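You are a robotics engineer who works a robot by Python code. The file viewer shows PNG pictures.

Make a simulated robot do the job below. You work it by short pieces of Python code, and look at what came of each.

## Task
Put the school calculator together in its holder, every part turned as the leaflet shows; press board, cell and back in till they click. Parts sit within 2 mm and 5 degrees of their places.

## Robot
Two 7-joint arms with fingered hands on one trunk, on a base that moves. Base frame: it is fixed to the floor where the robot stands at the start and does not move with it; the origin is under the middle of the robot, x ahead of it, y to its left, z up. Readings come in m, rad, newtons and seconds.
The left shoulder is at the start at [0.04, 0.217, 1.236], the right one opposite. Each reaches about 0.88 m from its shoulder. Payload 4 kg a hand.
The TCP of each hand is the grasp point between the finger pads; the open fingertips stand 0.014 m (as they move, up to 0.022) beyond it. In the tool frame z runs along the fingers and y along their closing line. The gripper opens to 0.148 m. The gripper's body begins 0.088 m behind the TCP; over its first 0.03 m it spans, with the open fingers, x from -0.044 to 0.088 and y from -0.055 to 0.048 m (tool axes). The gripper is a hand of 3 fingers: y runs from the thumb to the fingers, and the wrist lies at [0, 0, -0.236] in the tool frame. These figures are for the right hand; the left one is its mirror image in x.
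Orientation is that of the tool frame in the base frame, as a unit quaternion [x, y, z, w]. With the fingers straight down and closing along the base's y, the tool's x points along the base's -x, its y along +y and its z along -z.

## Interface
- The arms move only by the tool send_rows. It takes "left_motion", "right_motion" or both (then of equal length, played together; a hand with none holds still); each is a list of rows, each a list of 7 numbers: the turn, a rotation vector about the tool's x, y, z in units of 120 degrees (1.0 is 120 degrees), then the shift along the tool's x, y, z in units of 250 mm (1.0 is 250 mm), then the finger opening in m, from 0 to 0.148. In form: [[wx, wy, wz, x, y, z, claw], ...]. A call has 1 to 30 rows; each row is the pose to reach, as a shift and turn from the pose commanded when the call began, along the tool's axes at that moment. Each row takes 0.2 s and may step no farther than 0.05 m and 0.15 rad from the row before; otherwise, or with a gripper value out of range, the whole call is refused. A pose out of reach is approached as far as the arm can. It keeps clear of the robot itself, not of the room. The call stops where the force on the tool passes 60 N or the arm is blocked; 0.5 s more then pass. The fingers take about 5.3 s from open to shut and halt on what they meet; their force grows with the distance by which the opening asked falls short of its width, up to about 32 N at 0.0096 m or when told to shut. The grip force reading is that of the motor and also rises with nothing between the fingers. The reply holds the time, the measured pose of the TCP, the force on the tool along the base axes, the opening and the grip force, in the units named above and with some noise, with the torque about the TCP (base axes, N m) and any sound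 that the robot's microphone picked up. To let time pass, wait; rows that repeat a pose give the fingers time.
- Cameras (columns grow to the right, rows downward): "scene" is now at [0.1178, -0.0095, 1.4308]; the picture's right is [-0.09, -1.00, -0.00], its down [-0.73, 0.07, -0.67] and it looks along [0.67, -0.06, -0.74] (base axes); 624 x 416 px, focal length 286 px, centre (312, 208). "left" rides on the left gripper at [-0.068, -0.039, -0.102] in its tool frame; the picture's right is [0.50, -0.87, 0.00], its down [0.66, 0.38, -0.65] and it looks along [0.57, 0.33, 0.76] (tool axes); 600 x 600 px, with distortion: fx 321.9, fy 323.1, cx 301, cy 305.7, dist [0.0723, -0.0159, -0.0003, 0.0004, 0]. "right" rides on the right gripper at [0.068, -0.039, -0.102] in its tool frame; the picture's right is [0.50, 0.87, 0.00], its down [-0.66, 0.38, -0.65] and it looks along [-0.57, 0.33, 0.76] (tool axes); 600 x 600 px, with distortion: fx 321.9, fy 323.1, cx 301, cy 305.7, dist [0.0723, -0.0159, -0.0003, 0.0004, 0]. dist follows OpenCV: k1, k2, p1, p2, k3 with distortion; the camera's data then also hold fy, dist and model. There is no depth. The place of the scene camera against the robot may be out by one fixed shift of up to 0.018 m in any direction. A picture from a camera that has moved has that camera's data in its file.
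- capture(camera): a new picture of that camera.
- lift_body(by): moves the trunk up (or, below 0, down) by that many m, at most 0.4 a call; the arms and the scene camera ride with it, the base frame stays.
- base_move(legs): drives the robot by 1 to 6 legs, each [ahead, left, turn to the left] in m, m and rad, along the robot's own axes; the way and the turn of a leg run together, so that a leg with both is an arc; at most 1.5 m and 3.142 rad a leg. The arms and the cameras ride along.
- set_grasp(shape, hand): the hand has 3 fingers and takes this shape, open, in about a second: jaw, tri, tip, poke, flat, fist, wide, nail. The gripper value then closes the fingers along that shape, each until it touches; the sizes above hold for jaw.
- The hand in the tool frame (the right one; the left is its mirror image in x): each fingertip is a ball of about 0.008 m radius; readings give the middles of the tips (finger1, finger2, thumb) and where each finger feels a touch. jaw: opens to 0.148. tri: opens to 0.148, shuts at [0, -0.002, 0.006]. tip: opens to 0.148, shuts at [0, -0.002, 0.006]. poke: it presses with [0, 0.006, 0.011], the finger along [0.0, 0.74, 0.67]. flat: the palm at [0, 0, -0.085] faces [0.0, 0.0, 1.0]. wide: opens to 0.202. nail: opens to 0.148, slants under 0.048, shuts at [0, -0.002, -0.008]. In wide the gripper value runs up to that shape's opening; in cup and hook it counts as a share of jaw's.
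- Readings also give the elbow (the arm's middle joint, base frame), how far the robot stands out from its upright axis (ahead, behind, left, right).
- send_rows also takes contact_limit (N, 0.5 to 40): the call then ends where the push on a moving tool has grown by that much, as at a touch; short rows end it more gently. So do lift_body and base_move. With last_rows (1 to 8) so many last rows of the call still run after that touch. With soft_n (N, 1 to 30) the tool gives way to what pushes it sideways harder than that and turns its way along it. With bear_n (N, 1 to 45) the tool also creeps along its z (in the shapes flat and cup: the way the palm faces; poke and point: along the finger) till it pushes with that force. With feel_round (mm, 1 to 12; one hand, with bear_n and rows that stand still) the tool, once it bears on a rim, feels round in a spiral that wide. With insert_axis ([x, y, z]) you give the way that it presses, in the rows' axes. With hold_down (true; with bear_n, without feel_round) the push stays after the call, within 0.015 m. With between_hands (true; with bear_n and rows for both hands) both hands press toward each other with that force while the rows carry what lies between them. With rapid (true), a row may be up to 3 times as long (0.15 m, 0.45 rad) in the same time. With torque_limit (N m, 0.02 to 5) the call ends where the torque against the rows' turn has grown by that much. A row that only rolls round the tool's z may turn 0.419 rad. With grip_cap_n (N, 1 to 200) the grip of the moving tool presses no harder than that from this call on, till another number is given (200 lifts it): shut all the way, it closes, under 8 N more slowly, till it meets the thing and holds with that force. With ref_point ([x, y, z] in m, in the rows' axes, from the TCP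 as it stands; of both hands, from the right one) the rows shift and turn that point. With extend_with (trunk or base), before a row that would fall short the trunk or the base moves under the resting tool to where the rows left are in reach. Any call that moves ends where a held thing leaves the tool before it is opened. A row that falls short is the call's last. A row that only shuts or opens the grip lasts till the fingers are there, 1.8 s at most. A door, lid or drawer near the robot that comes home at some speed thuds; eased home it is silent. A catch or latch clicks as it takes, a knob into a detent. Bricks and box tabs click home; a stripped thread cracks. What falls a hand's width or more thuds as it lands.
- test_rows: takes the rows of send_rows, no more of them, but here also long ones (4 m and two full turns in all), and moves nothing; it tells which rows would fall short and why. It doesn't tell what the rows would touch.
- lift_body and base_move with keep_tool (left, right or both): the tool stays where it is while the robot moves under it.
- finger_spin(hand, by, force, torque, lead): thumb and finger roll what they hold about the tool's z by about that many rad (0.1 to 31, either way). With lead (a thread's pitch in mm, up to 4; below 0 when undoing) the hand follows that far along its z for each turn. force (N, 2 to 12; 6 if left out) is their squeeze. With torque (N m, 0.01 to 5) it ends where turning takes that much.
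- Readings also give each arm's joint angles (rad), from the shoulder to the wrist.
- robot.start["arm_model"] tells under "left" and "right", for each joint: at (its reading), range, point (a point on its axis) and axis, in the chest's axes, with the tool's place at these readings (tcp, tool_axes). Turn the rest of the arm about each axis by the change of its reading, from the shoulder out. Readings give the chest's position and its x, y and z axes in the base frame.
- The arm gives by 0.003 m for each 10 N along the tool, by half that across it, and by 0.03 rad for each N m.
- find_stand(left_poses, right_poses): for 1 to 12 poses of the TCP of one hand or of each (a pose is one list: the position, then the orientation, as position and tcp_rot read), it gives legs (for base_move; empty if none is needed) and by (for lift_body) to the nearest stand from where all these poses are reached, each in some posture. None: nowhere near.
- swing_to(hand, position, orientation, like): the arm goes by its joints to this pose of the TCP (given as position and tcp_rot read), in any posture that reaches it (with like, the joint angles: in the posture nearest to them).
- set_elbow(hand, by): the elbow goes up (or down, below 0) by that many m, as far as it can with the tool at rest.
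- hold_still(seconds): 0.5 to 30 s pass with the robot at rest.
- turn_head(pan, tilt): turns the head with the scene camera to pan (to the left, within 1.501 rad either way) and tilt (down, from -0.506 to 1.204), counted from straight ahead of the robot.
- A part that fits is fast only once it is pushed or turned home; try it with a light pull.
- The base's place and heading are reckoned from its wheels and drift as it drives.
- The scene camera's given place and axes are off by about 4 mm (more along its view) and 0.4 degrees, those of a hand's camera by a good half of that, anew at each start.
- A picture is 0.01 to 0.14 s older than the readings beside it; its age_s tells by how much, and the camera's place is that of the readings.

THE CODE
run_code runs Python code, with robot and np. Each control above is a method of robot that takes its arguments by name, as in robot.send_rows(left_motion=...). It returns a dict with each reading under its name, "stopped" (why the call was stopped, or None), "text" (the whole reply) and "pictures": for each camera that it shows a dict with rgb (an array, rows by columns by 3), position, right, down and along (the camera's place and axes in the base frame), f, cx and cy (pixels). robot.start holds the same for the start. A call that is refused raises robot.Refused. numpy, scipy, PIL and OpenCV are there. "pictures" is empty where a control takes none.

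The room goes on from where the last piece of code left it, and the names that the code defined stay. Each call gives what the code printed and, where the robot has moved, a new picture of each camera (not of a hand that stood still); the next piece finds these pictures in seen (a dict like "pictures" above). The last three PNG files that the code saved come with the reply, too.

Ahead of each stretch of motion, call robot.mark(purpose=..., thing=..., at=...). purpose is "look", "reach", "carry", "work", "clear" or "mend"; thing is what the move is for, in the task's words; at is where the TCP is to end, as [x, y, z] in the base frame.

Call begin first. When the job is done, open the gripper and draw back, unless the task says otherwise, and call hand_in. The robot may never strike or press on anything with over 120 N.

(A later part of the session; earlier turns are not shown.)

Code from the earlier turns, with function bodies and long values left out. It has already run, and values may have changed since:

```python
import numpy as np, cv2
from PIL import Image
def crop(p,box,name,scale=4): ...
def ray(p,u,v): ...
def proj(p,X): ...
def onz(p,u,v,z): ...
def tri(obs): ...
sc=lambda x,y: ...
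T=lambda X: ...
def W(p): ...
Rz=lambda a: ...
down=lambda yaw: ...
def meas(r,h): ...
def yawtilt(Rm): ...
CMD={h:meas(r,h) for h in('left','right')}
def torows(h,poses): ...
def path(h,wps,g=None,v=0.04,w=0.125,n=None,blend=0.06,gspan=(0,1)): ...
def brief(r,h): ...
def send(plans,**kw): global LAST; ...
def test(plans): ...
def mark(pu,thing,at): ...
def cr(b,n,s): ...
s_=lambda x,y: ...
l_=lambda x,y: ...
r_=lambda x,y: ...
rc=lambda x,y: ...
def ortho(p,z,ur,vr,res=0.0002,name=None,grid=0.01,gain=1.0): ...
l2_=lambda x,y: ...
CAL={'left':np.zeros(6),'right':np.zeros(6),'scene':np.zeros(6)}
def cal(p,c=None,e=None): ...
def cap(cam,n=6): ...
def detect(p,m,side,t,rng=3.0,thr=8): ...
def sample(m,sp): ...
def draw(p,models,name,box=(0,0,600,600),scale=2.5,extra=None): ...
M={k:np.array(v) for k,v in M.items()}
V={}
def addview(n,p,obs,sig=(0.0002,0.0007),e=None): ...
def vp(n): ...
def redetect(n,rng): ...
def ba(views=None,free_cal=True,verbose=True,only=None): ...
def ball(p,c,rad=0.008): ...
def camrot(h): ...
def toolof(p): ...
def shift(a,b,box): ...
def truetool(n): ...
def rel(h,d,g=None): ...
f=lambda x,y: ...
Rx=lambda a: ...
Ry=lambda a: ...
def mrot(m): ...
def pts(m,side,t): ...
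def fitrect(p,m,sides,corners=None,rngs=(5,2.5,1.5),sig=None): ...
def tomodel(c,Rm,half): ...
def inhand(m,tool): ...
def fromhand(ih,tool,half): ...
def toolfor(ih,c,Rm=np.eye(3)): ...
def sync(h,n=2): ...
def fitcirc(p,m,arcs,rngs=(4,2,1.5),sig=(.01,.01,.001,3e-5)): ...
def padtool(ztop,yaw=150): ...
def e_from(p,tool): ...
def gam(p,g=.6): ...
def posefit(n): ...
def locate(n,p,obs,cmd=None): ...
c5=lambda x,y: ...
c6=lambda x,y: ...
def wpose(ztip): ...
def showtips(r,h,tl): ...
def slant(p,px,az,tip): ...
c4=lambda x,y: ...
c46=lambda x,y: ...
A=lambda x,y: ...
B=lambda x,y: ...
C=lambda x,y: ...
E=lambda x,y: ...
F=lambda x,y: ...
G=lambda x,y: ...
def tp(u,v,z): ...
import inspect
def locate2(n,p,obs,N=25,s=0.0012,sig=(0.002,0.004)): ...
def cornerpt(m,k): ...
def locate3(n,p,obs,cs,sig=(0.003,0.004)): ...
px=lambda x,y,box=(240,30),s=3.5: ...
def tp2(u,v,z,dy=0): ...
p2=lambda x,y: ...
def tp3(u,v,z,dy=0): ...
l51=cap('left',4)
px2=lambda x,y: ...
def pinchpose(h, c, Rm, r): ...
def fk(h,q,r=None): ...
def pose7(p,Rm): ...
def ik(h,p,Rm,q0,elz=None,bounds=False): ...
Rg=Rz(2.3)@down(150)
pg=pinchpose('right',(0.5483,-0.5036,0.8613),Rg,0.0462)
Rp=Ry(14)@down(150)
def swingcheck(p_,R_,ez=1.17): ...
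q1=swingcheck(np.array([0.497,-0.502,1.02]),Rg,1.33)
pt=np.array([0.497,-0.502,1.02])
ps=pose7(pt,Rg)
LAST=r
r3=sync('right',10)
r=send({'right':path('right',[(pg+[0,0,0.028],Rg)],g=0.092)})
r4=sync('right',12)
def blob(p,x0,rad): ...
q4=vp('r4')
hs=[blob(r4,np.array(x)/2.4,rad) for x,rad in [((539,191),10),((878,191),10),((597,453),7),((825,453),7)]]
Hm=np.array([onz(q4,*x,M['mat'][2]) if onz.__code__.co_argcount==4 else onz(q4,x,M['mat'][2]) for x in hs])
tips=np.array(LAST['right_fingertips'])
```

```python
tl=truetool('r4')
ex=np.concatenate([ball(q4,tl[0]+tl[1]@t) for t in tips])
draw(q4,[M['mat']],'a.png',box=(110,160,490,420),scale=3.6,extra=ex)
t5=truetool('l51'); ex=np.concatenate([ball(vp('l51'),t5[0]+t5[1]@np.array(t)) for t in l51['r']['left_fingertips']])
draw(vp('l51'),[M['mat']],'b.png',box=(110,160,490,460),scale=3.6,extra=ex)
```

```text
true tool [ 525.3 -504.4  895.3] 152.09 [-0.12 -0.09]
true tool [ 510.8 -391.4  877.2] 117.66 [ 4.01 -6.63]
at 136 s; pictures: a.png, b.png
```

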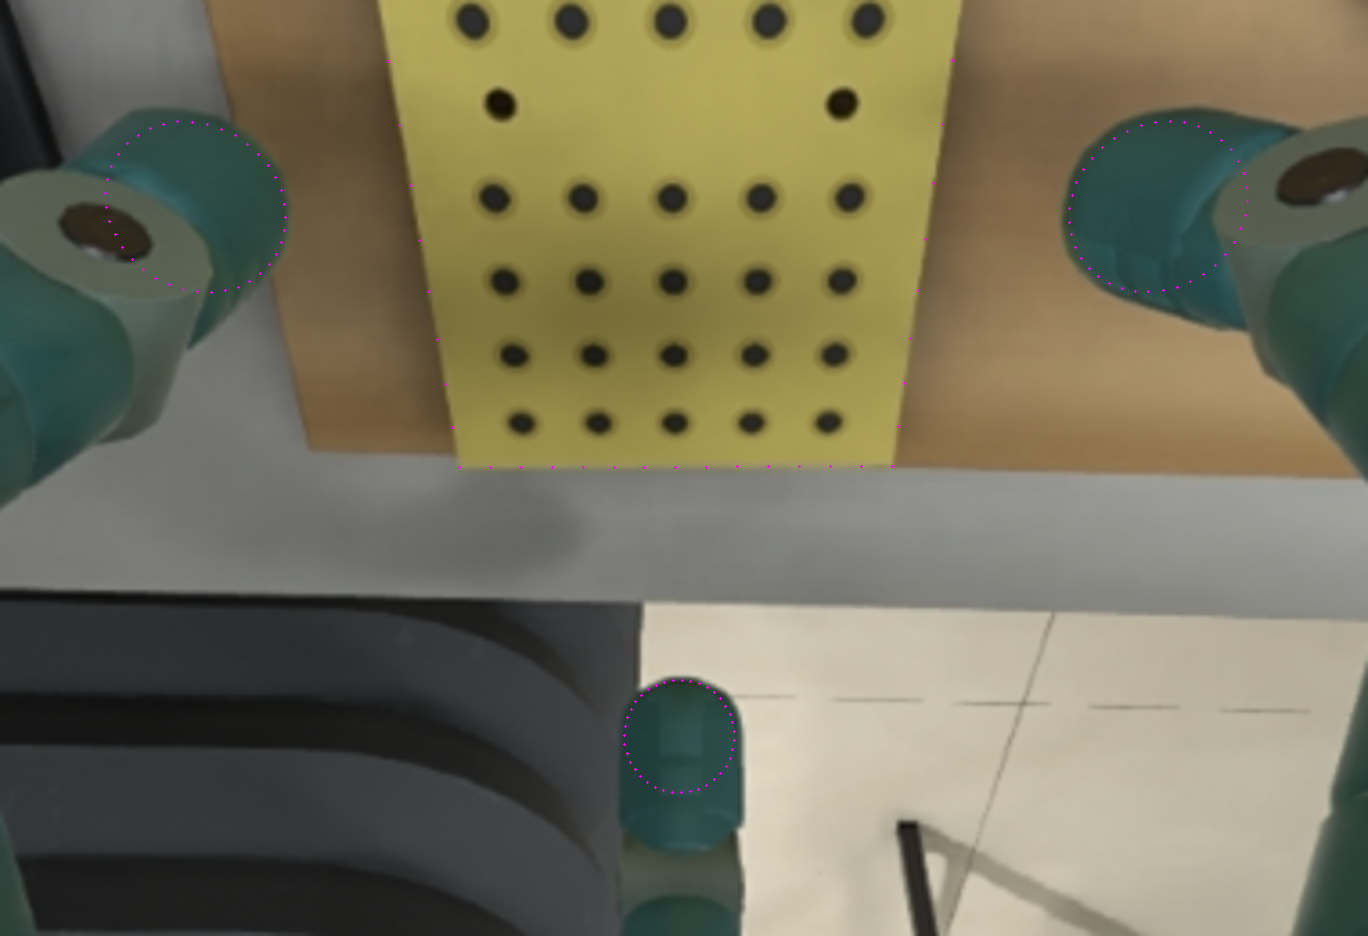

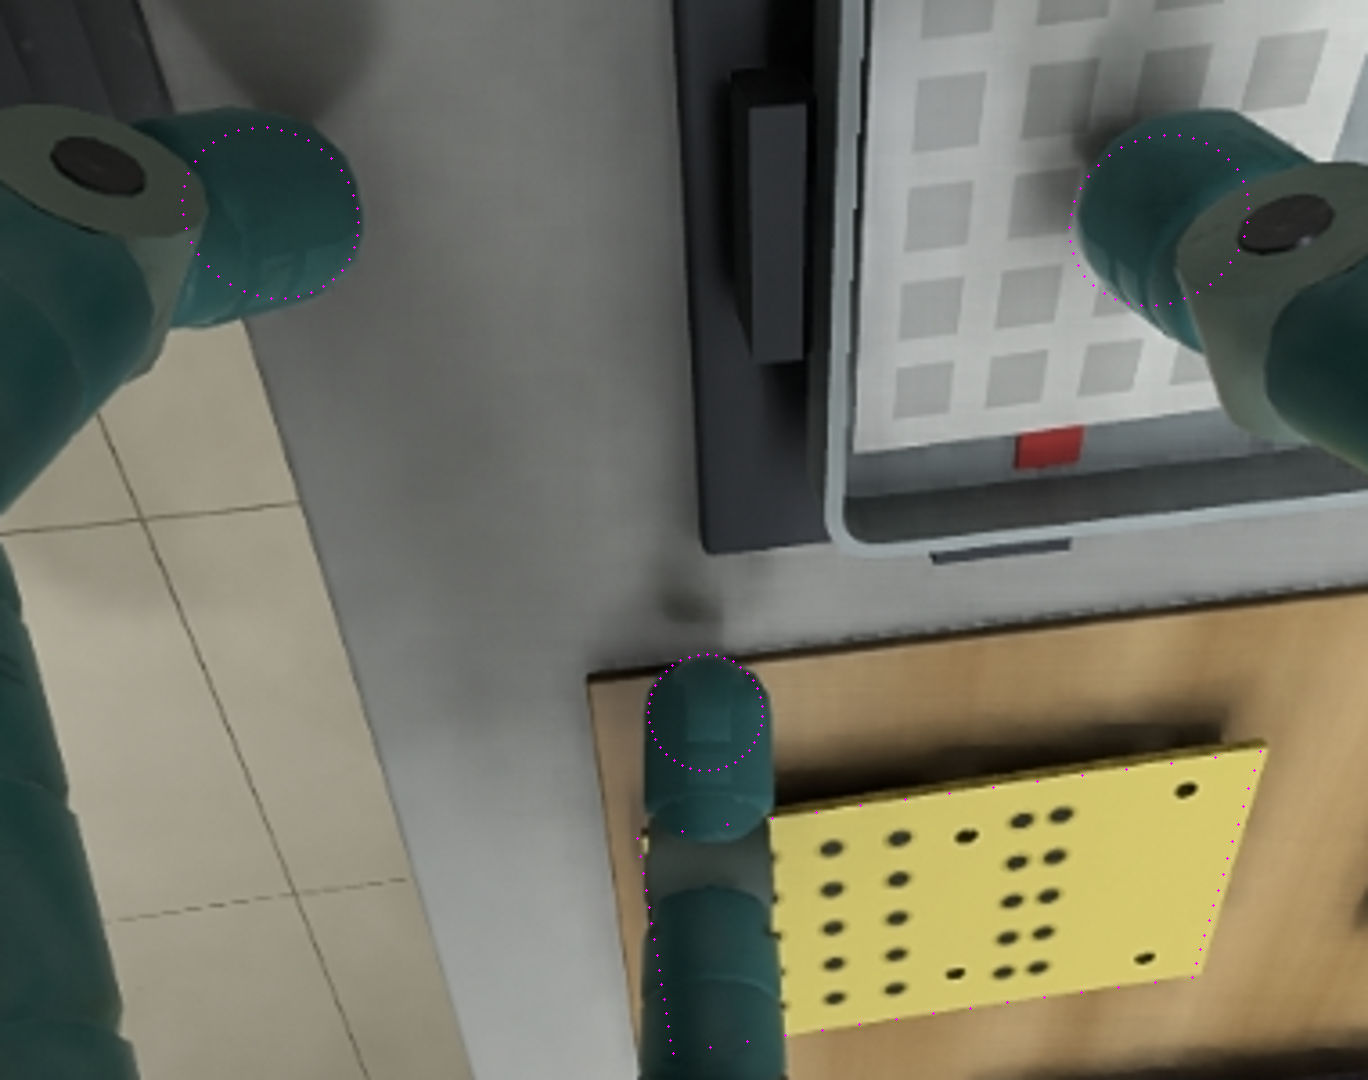

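```python
pg=pinchpose('right',(0.5490,-0.5030,0.8613),Rg,0.0462)
mark('reach','rubber mat',pg)
rows=path('right',[(pg,Rg)],g=0.084,n=4)
r=send({'right':rows},grip_cap_n=5)
r5=sync('right',8)
o5={'Rmat':[('n',-0.1,0.25),('l',-0.45,-0.15)],'hold':[('r',-0.5,-0.05)],'mat':['n',('l',0.3,.9),('r',0.3,.9),('l',-.9,-.4),('r',-.9,-.4),'f']}
tl=locate('r5',r5,o5); showtips(LAST,'right',tl)
```

```text
t=137.3 stop=None right p=[ 0.5254 -0.5052  0.8677] yaw=152.06 tilt=[-0.0407 -0.1071] F=[-0.36   -0.6328  0.9   ] Tq=[-0.0412 -0.0002 -0.03  ] w=0.0835 gf=0.0
   tips [[0.0429, 0.0249, 0.0055], [-0.043, 0.0254, 0.0057], [0.0, -0.0504, 0.0056]] q [1.349, 0.661, -2.04, 2.142, -2.484, 1.401, 0.14]
   extra {'right_touch': [[0.0425, 0.0268, 0.0147], None, None], "right joints allow a turn about the tool's z of": [3.316, -3.491]}
    []
read [ 526.7 -504.8  867.3] 152.06 [-0.03 -0.29]  cmd [ 525.9 -503.9  867.3] 152.3 [0. 0.]
r5 inliers 110 / 126 [-0.8  0.4  0.4 -2.   2.3  2.3]
true tool [ 526.  -504.3  867.4] 152.05 [-0.22 -0.18]
[ 552.1921 -546.4604  862.158 ] [-1.2146 -1.5265 -9.1981]
[ 476.0792 -506.6413  861.5614] None
[ 549.5912 -459.8374  861.7145] None
at 137 s; pictures: scene, right
```

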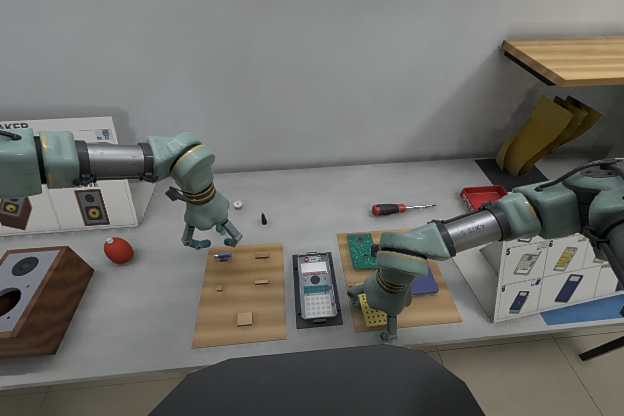

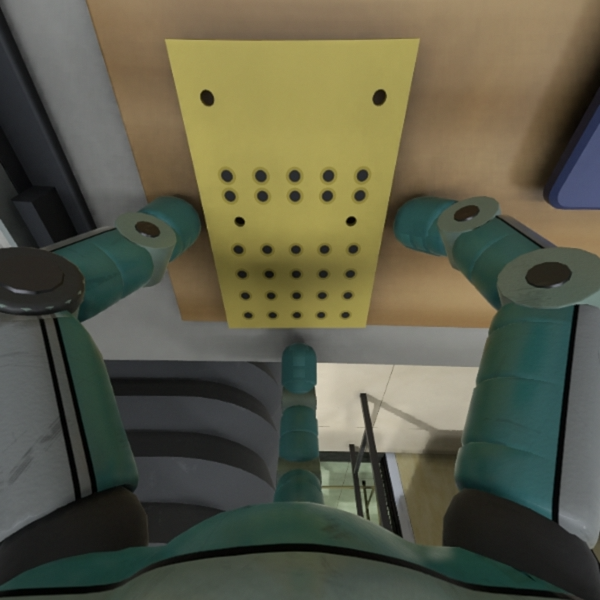

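```python
r=send({'right':[rel('right',[0,0.0002,0],0.078),rel('right',[0,0.0002,0],0.071),rel('right',[0,0.0002,0],0.071)]},grip_cap_n=5)
r6=cap('right',4); tl=locate('r6',r6,{k:v for k,v in o5.items() if k!='mat'}); showtips(LAST,'right',tl)
ms=['n',('l',0.3,.9),('r',0.3,.9),('l',-.9,-.45),('r',-.9,-.45),'f']
mm=fitrect(vp('r6'),M['mat'],ms)
crop(r6,(100,20,500,400),'a.png',3)
```

```text
t=138.7 stop=None right p=[ 0.5269 -0.5026  0.8673] yaw=152.06 tilt=[-0.0815 -0.2143] F=[ 0.2915 -0.071   1.8   ] Tq=[-0.0678 -0.0247  0.    ] w=0.0688 gf=1.8
   tips [[0.0371, 0.0219, 0.0056], [-0.0328, 0.0193, 0.0063], [0.0005, -0.0454, 0.0058]] q [1.351, 0.658, -2.039, 2.14, -2.485, 1.403, 0.143]
   extra {'left_mean force': [-0.17, -0.34, 0.07], 'right_mean force': [-0.02, 0.08, 1.46], 'right_touch': [[0.0348, 0.0184, 0.0084], None, [0.0027, -0.0394, 0.0057]], "right joints allow a turn about the tool's z of": [3.316, -3.491]}
    []
r6 inliers 33 / 42 [ 1.7 -0.3 -0.5 -0.  -0.2  0.2]
true tool [ 527.2 -504.3  869.1] 152.09 [-0.19 -0.2 ]
[ 549.8    -541.0595  863.7468] [-0.3846  4.1604 -2.8148]
[ 489.2484 -506.0492  862.7226] None
[ 548.9558 -464.4568  863.2959] [-0.8644 -6.3316  0.1175]
fit [ 549.5 -503.6  863.6] yaw 1.23 tilt [-0.05  0.13] half [50.88 32.01] sd [0.05 0.08 0.12] [0.06 0.43 0.14] med 0.08 out 0 / 84
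at 139 s; pictures: scene, right, a.png
```

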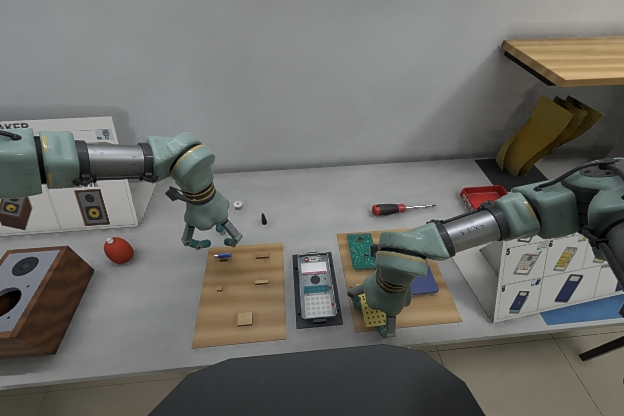

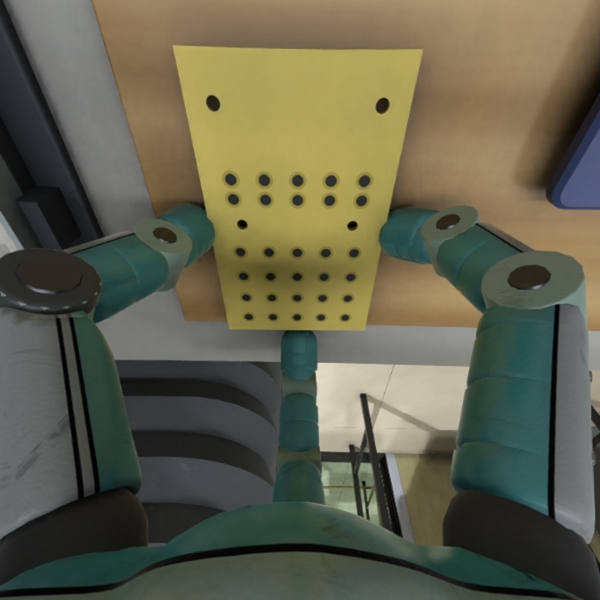

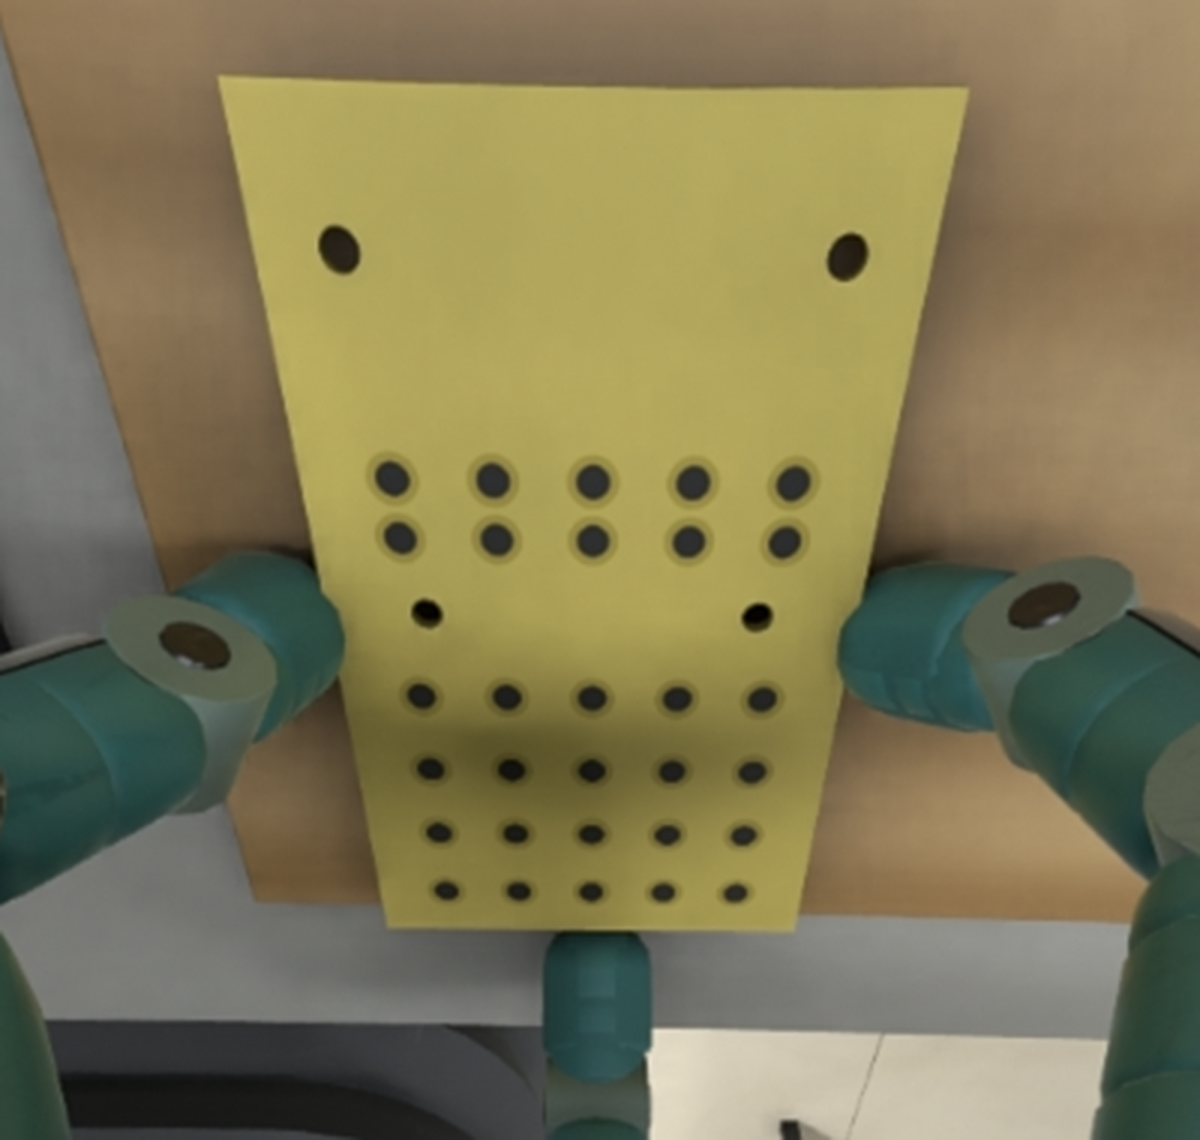

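```python
IH=inhand(mm,tl); print(IH[0])
mark('carry','rubber mat',pinchpose('right',(0.579,-.3717,.883),Rp,.046))
r=send({'right':[rel('right',[0,0,z]) for z in (0.003,0.009,0.016,0.021)]})
r7=cap('right',4); q=cal(r7); tl=toolof(r7)
mm=fitrect(q,fromhand(IH,tl,M['mat'][4:6]),ms); IH=inhand(mm,tl); print(IH[0]); showtips(LAST,'right',tl)
```

```text
[ 0.0193 -0.0111  0.0056]
t=140.1 stop=None right p=[ 0.5256 -0.5027  0.8884] yaw=152.06 tilt=[-0.0407 -0.1071] F=[-0.4646  0.6278  0.2   ] Tq=[-0.0121 -0.0073  0.    ] w=0.0704 gf=0.8
   tips [[0.0382, 0.0221, 0.0065], [-0.0352, 0.02, 0.0059], [0.0005, -0.0454, 0.0058]] q [1.403, 0.665, -2.044, 2.183, -2.449, 1.415, 0.152]
   extra {'right_touch': [[0.0351, 0.0164, 0.0057], None, [0.0025, -0.0392, 0.0062]], "right joints allow a turn about the tool's z of": [3.491, -3.491]}
    []
fit [ 547.7 -503.3  881.6] yaw 2.08 tilt [-0.23  0.33] half [50.88 32.02] sd [0.05 0.08 0.12] [0.06 0.44 0.14] med 0.08 out 0 / 82
[ 0.0199 -0.0112  0.0062]
[ 548.3687 -541.2574  881.3616] [-0.0757  6.4894  0.7883]
[ 484.4728 -505.0707  881.7686] None
[ 546.6152 -463.9616  881.9203] [-1.1312 -6.4162 -0.3908]
at 140 s; pictures: scene, right
```

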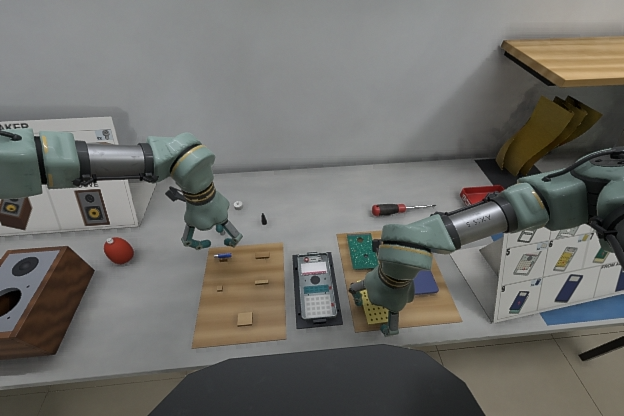

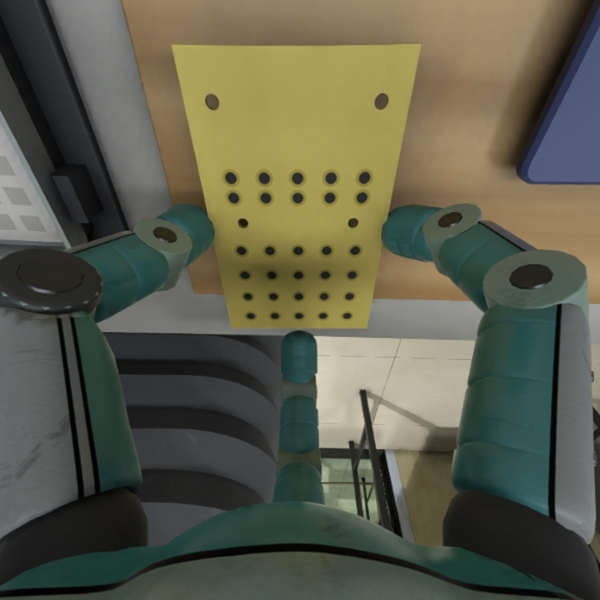

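```python
PIN=np.array([[0.619,-0.3477,0.8714],[0.619,-0.3957,0.8714],[0.5825,-0.3517,0.8714],[0.5825,-0.3917,0.8714]])
for n_ in V:
    q=vp(n_); x=proj(q,PIN); print(n_,np.round(q['position']*1000),np.round(x).astype(int).tolist())
```

```text
l1 [ 679. -259. 1270.] [[419, 21], [476, -20], [433, 63], [478, 34]]
l2 [ 664. -113. 1068.] [[394, 352], [412, 380], [359, 367], [376, 389]]
l3 [ 656. -112.  967.] [[436, 464], [455, 489], [385, 477], [405, 497]]
l4 [ 658. -112.  958.] [[440, 483], [460, 508], [387, 496], [408, 515]]
l6 [ 657. -111.  987.] [[426, 437], [445, 464], [379, 452], [398, 472]]
l7 [ 608. -103.  948.] [[246, 428], [242, 447], [195, 427], [196, 443]]
l10 [ 647. -288.  980.] [[221, 162], [242, 262], [119, 172], [160, 256]]
l11 [ 643. -284.  953.] [[200, 199], [230, 294], [78, 214], [137, 293]]
l12 [ 644. -284.  948.] [[198, 211], [229, 304], [72, 227], [134, 304]]
l13 [ 642. -284.  948.] [[199, 213], [230, 305], [74, 229], [135, 306]]
l14 [ 637. -286.  949.] [[219, 205], [244, 300], [92, 221], [149, 300]]
l15 [ 722. -128.  966.] [[330, 481], [358, 504], [288, 494], [314, 511]]
l17 [ 722. -129.  956.] [[331, 494], [360, 516], [288, 506], [315, 522]]
l18 [ 578. -308.  978.] [[345, 227], [283, 313], [247, 185], [207, 272]]
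l19 [ 578. -308.  968.] [[347, 242], [281, 329], [242, 198], [200, 288]]
l20 [ 576. -309.  969.] [[352, 240], [285, 327], [248, 197], [205, 287]]
l21 [ 451. -122.  946.] [[-72, 371], [-154, 375], [-161, 344], [-238, 347]]
l22 [ 451. -122.  946.] [[-69, 372], [-151, 376], [-157, 345], [-234, 348]]
l23 [ 449. -122.  931.] [[-81, 396], [-165, 399], [-174, 372], [-252, 375]]
l24 [ 449. -121.  937.] [[-76, 387], [-159, 390], [-167, 362], [-244, 365]]
l25 [ 449. -121.  947.] [[-64, 367], [-144, 370], [-149, 339], [-225, 342]]
l26 [ 610. -286.  967.] [[369, 184], [374, 283], [265, 214], [291, 288]]
l27 [ 610. -285.  954.] [[377, 213], [380, 310], [264, 243], [292, 314]]
l28 [ 610. -287.  953.] [[377, 208], [380, 307], [262, 238], [291, 312]]
l29 [ 614. -292.  953.] [[360, 198], [368, 302], [243, 230], [277, 307]]
l30 [ 611. -290.  953.] [[371, 202], [375, 304], [255, 233], [286, 309]]
l31 [ 552. -157.  976.] [[442, 383], [429, 417], [381, 389], [378, 417]]
l32 [ 552. -156.  960.] [[451, 407], [437, 438], [387, 412], [383, 438]]
l33 [ 551. -156.  958.] [[452, 409], [437, 440], [388, 414], [383, 440]]
l34 [ 550. -153.  964.] [[450, 403], [436, 434], [388, 408], [383, 434]]
l35 [ 557. -155.  963.] [[471, 397], [459, 430], [406, 405], [404, 431]]
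l36 [ 557. -153.  962.] [[471, 400], [459, 433], [405, 408], [404, 434]]
l37 [ 559. -151.  961.] [[468, 406], [457, 438], [403, 413], [402, 438]]
l38 [ 558. -146.  965.] [[465, 401], [454, 432], [402, 408], [401, 433]]
l39 [ 577. -301.  974.] [[530, 196], [464, 311], [395, 194], [373, 287]]
l40 [ 578. -302.  964.] [[540, 210], [467, 327], [393, 206], [370, 301]]
l41 [ 576. -303.  970.] [[542, 194], [470, 312], [400, 192], [375, 288]]
l42 [ 576. -303.  966.] [[549, 201], [474, 320], [402, 199], [377, 294]]
l43 [ 576. -302.  966.] [[546, 205], [472, 322], [400, 202], [376, 296]]
l44 [ 576. -302.  970.] [[542, 197], [471, 314], [401, 195], [376, 289]]
l46 [ 528. -300.  964.] [[667, 203], [559, 320], [513, 212], [462, 306]]
l47 [ 529. -302.  965.] [[670, 200], [562, 320], [515, 209], [463, 305]]
l48 [ 535. -302.  963.] [[647, 201], [544, 320], [493, 210], [446, 305]]
l49 [ 525. -303.  983.] [[652, 162], [555, 282], [513, 173], [464, 269]]
l50 [ 526. -305.  981.] [[658, 158], [560, 282], [515, 170], [466, 269]]
l51 [ 499. -321.  983.] [[629, 131], [561, 261], [514, 156], [478, 262]]
l52 [ 498. -324.  977.] [[648, 124], [573, 261], [527, 150], [487, 262]]
r3 [ 578. -501. 1123.] [[-29, -133], [77, -127], [22, -21], [99, -15]]
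r4 [ 605. -503.  998.] [[-285, -64], [-141, -93], [-195, 77], [-59, 85]]
r5 [ 606. -503.  970.] [[-169, 66], [-251, -94], [-302, 104], [-148, 106]]
r6 [ 607. -503.  972.] [[-221, 39], [-241, -89], [-290, 107], [-137, 110]]
at 140 s; pictures: none, as the robot has not moved
```

```python
names=['l10','l14','l18','l20','l26','l30','l44']
S=6;Hh=16; rowsI=[]
for n_ in names:
    q=vp(n_); ims=[]
    for P_ in PIN:
        x=proj(q,P_[None])[0]; xb=proj(q,(P_-[0,0,0.0075])[None])[0]; c=np.round((x+xb)/2).astype(int)
        im=np.array(Image.fromarray(q['rgb']).crop((c[0]-Hh,c[1]-Hh,c[0]+Hh,c[1]+Hh)).resize((2*Hh*S,2*Hh*S),Image.BICUBIC))
        for y in (x,xb): z=(y+.5-c+Hh)*S-.5; cv2.drawMarker(im,(int(round(z[0])),int(round(z[1]))),(255,0,255),0,7)
        ims.append(im)
    rowsI.append(np.vstack(ims))
Image.fromarray(np.hstack(rowsI)).save('a.png')
```

```text
at 140 s; pictures: a.png
```

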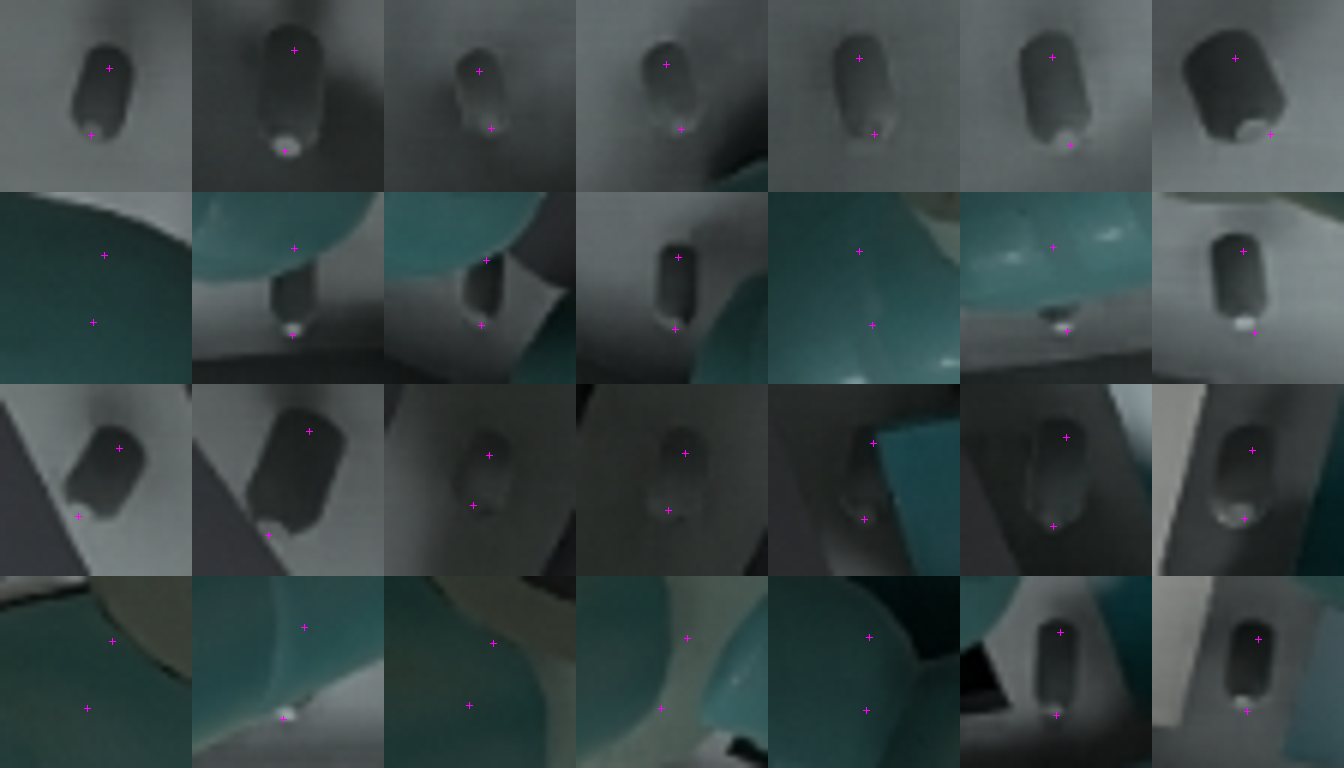

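```python
PIN=np.array([[0.6189,-0.3477,0.871],[0.6189,-0.3957,0.871],[0.5824,-0.3517,0.871],[0.5824,-0.3917,0.871]])
def matpose(zc,th=18,du=0,dv=0,yaw=0):
    Rm=Rz(yaw)@Ry(th); h=Rm@np.array([0.0389,0,-0.0012])
    return toolfor(IH,(0.6189+du-h[0],-0.3717+dv-h[1],zc),Rm)
wps=[toolfor(IH,(0.554,-0.48,0.901),Rz(1.7)@Ry(3)),toolfor(IH,(0.580,-0.385,0.903),Ry(16)),matpose(0.890)]
rows=path('right',wps,g=0.068,n=10,gspan=(0,0.1))
r=send({'right':rows})
r8=sync('right',8); q=cal(r8); tl=toolof(r8)
mm=fitrect(q,fromhand(IH,tl,M['mat'][4:6]),ms); IH=inhand(mm,tl); print(IH[0]); showtips(LAST,'right',tl)
draw(q,[mm,M['rimo'],M['rimi'],M['hold'],M['dispS']],'a.png',box=(50,0,550,380),scale=2.8,extra=PIN)
```

```text
t=143.4 stop=None right p=[ 0.5631 -0.3717  0.9011] yaw=149.90 tilt=[ 0.1788 17.4155] F=[ 0.2678 -0.1682 -0.3   ] Tq=[ 0.0145  0.0171 -0.03  ] w=0.0684 gf=1.3
   tips [[0.0365, 0.0228, 0.0063], [-0.0329, 0.0191, 0.0055], [-0.0003, -0.0444, 0.0062]] q [1.381, 0.279, -1.878, 1.651, -1.929, 1.525, -0.155]
Traceback (most recent call last):
  File "code112", line 7, in <module>
    r=send({'right':rows})
  File "code7", line 55, in send
    GR[h]=ps[-1][2]; brief(r,h)
                     ~~~~~^^^^^
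  File "code7", line 46, in brief
    known=set(S.keys())
              ^^^^^^
AttributeError: 'int' object has no attribute 'keys'
at 143 s; pictures: scene, right
```

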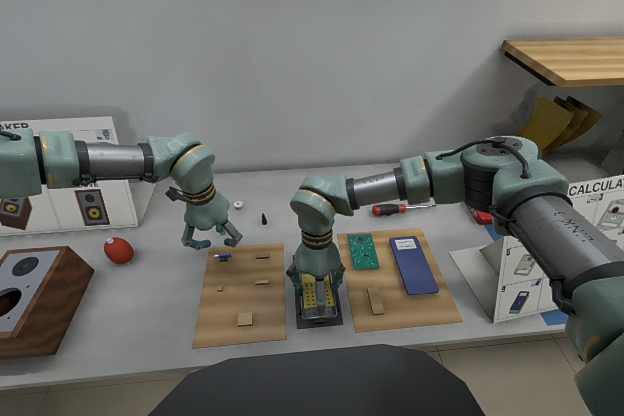

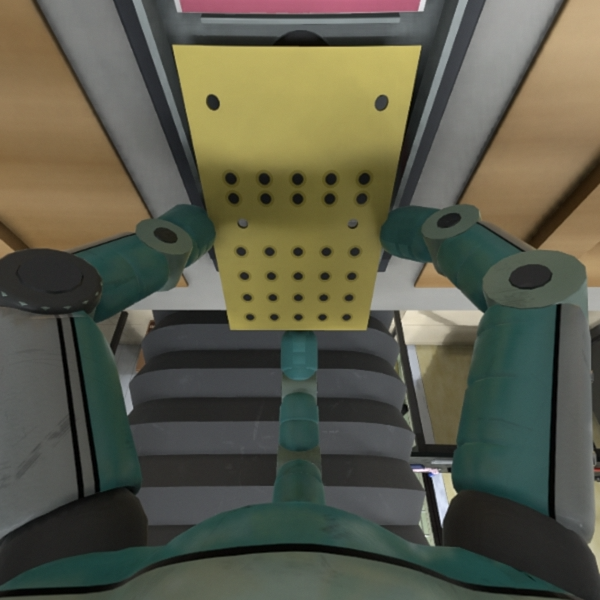

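```python
S=robot.start
LAST=robot.capture(camera='right')
r8=sync('right',8); q=cal(r8); tl=toolof(r8)
mm=fitrect(q,fromhand(IH,tl,M['mat'][4:6]),ms); IH=inhand(mm,tl); print(IH[0]); print(LAST.keys())
print({k:np.round(v*1000,1) for k,v in M.items()})
draw(gam(q,0.7) if False else q,[mm,M['rimo'],M['rimi'],M['hold'],M['dispS'],M['padS'],M['Lmat'],M['Rmat']],'a.png',box=(50,0,550,380),scale=2.8,extra=PIN)
```

```text
read [ 561.4 -372.1  902.4] 149.99 [ 0.25 17.36]  cmd [ 562.4 -371.5  902.8] 150.02 [ 0.11 17.55]
fit [ 581.2 -372.3  890.1] yaw -0.33 tilt [ 0.35 18.44] half [50.88 32.01] sd [0.07 0.08 0.11] [0.1  0.44 0.14] med 0.10 out 0 / 84
[ 0.0197 -0.0111  0.0058]
dict_keys(['stopped', 'text', 'taken', 'pictures'])
{'Lmat': array([ 619.1, -196.8,  852.5,    0. ,  127. ,   99.6]), 'disp': array([ 627. , -180. ,  855.6,  -18. ,   15.5,   31.5]), 'teal': array([ 541.6, -126.5,  857.3,  -76.5,   30. ,    9. ]), 'white': array([ 547.9, -218.3,  865.3, -117. ,   25.1,   30.1]), 'pad': array([ 685.6, -196.3,  857.1,   12. ]), 'wwin': array([ 554. , -371.7,  863.9,    0.4,   22.9,   27.9]), 'twin': array([ 595. , -371.7,  863.8,    0.4,    6.9,   27.8]), 'dwin': array([ 650.9, -371.7,  863.8,    0.4,   10.9,   28.8]), 'pwin': array([ 618.9, -371.7,  863.8,    9.6]), 'red1': array([ 554. , -405.3,  863.9,    1.8]), 'red2': array([ 595. , -405.3,  863.9,    1.9]), 'disp2': array([ 625.9, -180.8,  855.6,  209.8,   15.5,   31.5]), 'rimo': array([ 607. , -371.8,  873.8,    0.4,   82.9,   39. ]), 'rimi': array([ 607. , -371.8,  873.8,    0.4,   80.9,   36.9]), 'hold': array([ 606.8, -371.5,  853.4,   -0.8,   96.1,   52.4]), 'Rmat': array([ 626.7, -570.1,  852.5,   -0.7,  134.5,  121.7]), 'dispS': array([ 650.9, -371.9,  866.4,   -0.4,   15.5,   31.5]), 'padS': array([ 619. , -371.6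,  864.9,   12. ]), 'tealS': array([  595.1,  -371.4,   864.9, -1571.2,    30. ,     9. ]), 'white2': array([ 546.1, -221.3,  864.8, -195. ,   25.1,   30.2]), 'whiteS': array([ 554. , -371.9,  864.9,   -4.5,   25.1,   30.1]), 'teal2': array([ 595.1, -371.4,  864.9,   -0.4,    9. ,   30. ]), 'mat': array([ 549.8, -502.9,  862.2,   36. ,   50.9,   32. ])}
at 143 s; pictures: a.png
```

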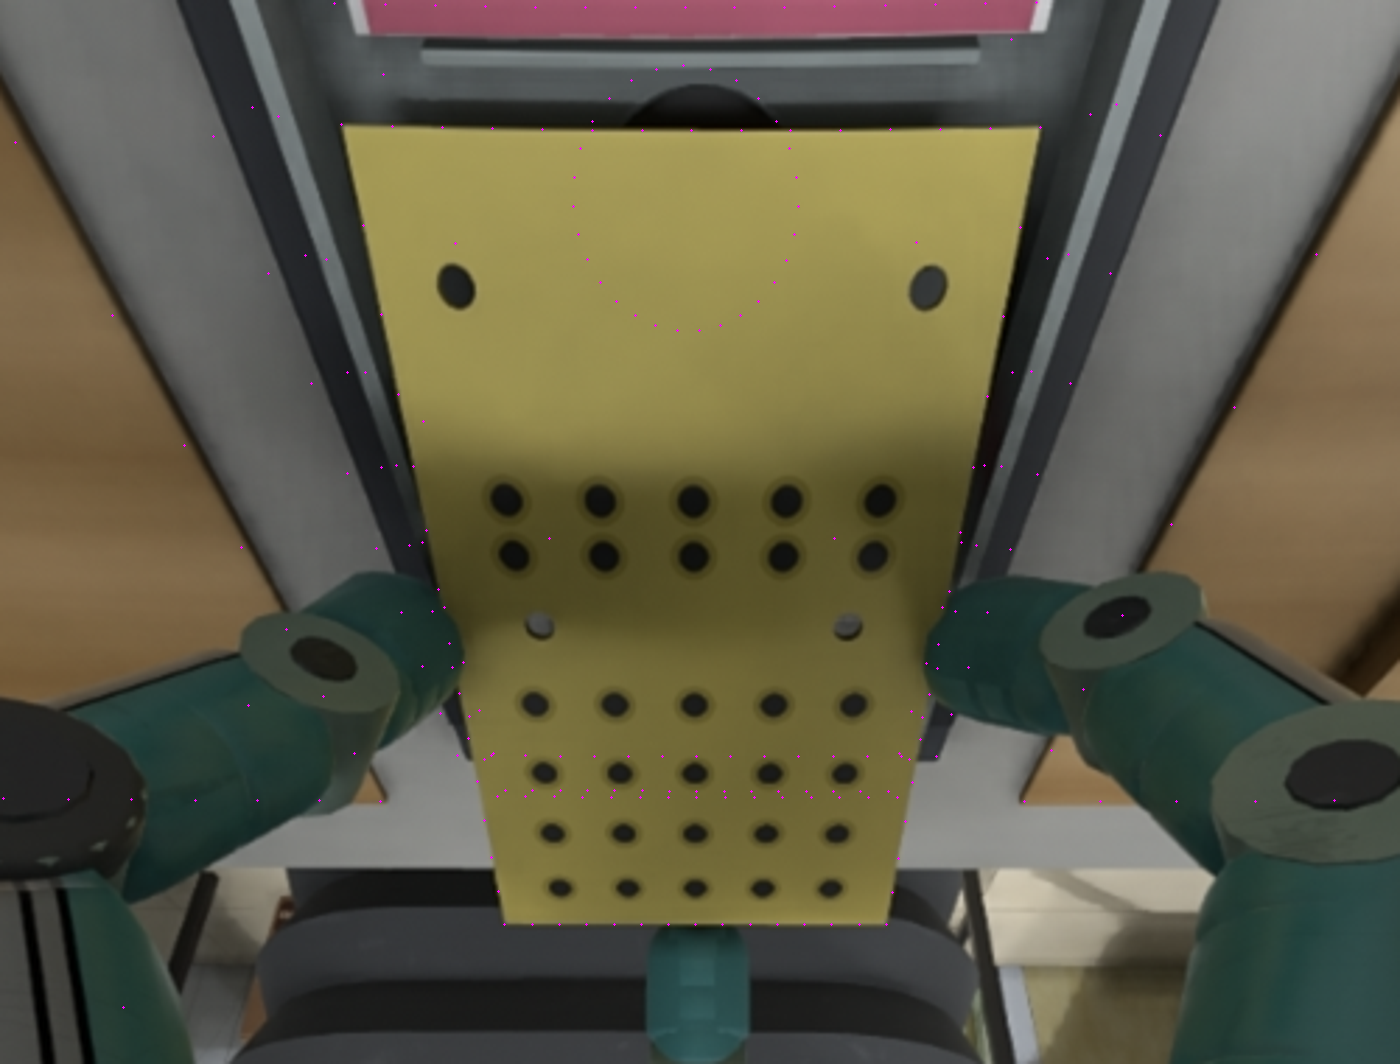

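```python
LAST=r
px3=lambda x,y:px(x,y,(50,0),2.8)
o8={'dispS':[('n',-.9,.9)],'rimi':[('l',0.0,0.33),('r',0.0,0.33)],'rimo':[('l',0.0,0.33),('r',0.0,0.33)],'padS':[('c',-0.6,0.6)],'Lmat':[('r',-0.45,0.1)],'Rmat':[('l',-0.45,0.05),('n',0.7,0.97)]}
tl=locate3('r8',r8,o8,[('dispS','nl',px3(356,35)),('dispS','nr',px3(1044,31)),('hold','nl',px3(470,760)),('hold','nr',px3(938,760)),('Lmat','nr',px3(381,802)),('Rmat','nl',px3(1024,802))],sig=(0.003,0.002))
q=vp('r8'); mm=fitrect(q,fromhand(IH,tl,M['mat'][4:6]),ms); IH=inhand(mm,tl)
HL=np.array([[0.0389,0.024,0],[0.0389,-0.024,0],[0.0025,0.020,0],[0.0025,-0.020,0]])
print((mm[:3]+(HL-[0,0,0.0012])@mrot(mm).T-PIN)*1000)
draw(q,[mm,M['rimo'],M['rimi'],M['hold'],M['dispS'],M['padS'],M['Lmat'],M['Rmat']],'a.png',box=(50,0,550,380),scale=2.8,extra=np.r_[PIN,mm[:3]+HL@mrot(mm).T])
```

```text
corner res [ 0.3 -0.7 -0.7  0.2 -2.1 -0.3  0.3 -0.   2.4  0.7  0.5  0.8]
r8 inliers 91 / 132 [-1.7 -1.5 -1.6 -1.4  1.6  2. ]
true tool [ 563.4 -370.5  902.1] 149.99 [ 0.11 17.44]
fit [ 583.3 -370.8  889.8] yaw -0.33 tilt [ 0.21 18.52] half [50.88 32.01] sd [0.07 0.08 0.11] [0.1  0.44 0.14] med 0.10 out 0 / 84
[[ 1.0119  0.7466  5.3154]
 [ 0.7202  0.7475  5.2338]
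 [ 2.9743  0.9367 16.8739]
 [ 2.7312  0.9375 16.8058]]
at 143 s; pictures: a.png
```

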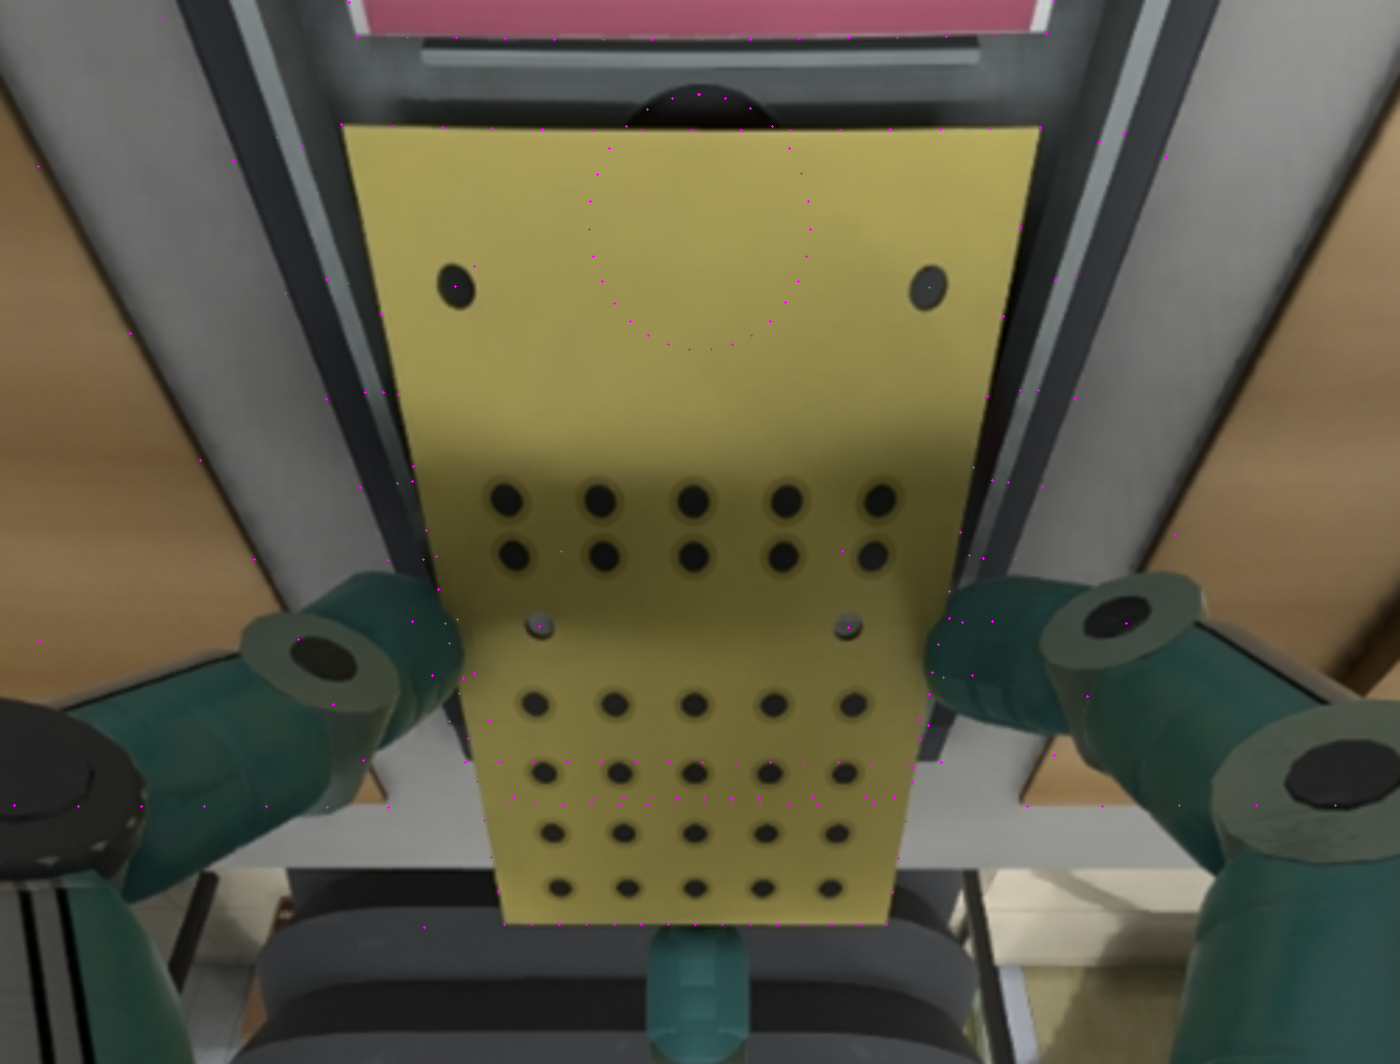

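```python
r=send({'right':[rel('right',[-0.0005,-0.0006,-0.0025]),rel('right',[-0.0006,-0.0008,-0.0046])]})
r9=sync('right',6)
def hole_look(n_,p):
    global mm,IH,tl,q
    tl=locate2(n_,p,o8,N=20,sig=(0.003,0.002))
    q=vp(n_); mm=fitrect(q,fromhand(IH,tl,M['mat'][4:6]),ms); IH=inhand(mm,tl)
    print((mm[:3]+(HL-[0,0,0.0012])@mrot(mm).T-PIN)*1000)
    draw(q,[mm,M['rimo'],M['rimi'],M['hold'],M['dispS'],M['padS']],'a.png',box=(140,0,460,250),scale=4.4,extra=PIN)
hole_look('r9',r9)
```

```text
t=144.3 stop=None right p=[ 0.5604 -0.3723  0.8979] yaw=149.90 tilt=[ 0.1788 17.4155] F=[-0.7773  0.1894 -0.3   ] Tq=[-0.0071 -0.0291 -0.01  ] w=0.0684 gf=1.0
   tips [[0.0365, 0.0228, 0.0063], [-0.0329, 0.0191, 0.0055], [-0.0003, -0.0444, 0.0062]] q [1.374, 0.279, -1.881, 1.648, -1.934, 1.52, -0.155]
   extra {'right_touch': [[0.0339, 0.0171, 0.0055], None, [0.0036, -0.0388, 0.0056]], "right joints allow a turn about the tool's z of": [3.665, -2.793]}
    []
read [ 561.7 -371.7  897.6] 150.07 [ 0.26 17.59]  cmd [ 561.8 -372.3  898.2] 150.02 [ 0.11 17.55]
r9 inliers 94 / 132 [-0.8 -0.5 -1.1 -0.7  1.6  2.1]
true tool [ 562.8 -371.2  897.9] 150.06 [ 0.11 17.63]
fit [ 582.6 -371.3  885.5] yaw -0.23 tilt [ 0.18 18.7 ] half [50.88 32.01] sd [0.07 0.08 0.11] [0.1  0.44 0.14] med 0.10 out 0 / 84
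[[ 0.2991  0.2179  0.8901]
 [ 0.0889  0.2185  0.8064]
 [ 2.3038  0.3486 12.5548]
 [ 2.1287  0.3491 12.4851]]
at 144 s; pictures: scene, right, a.png
```

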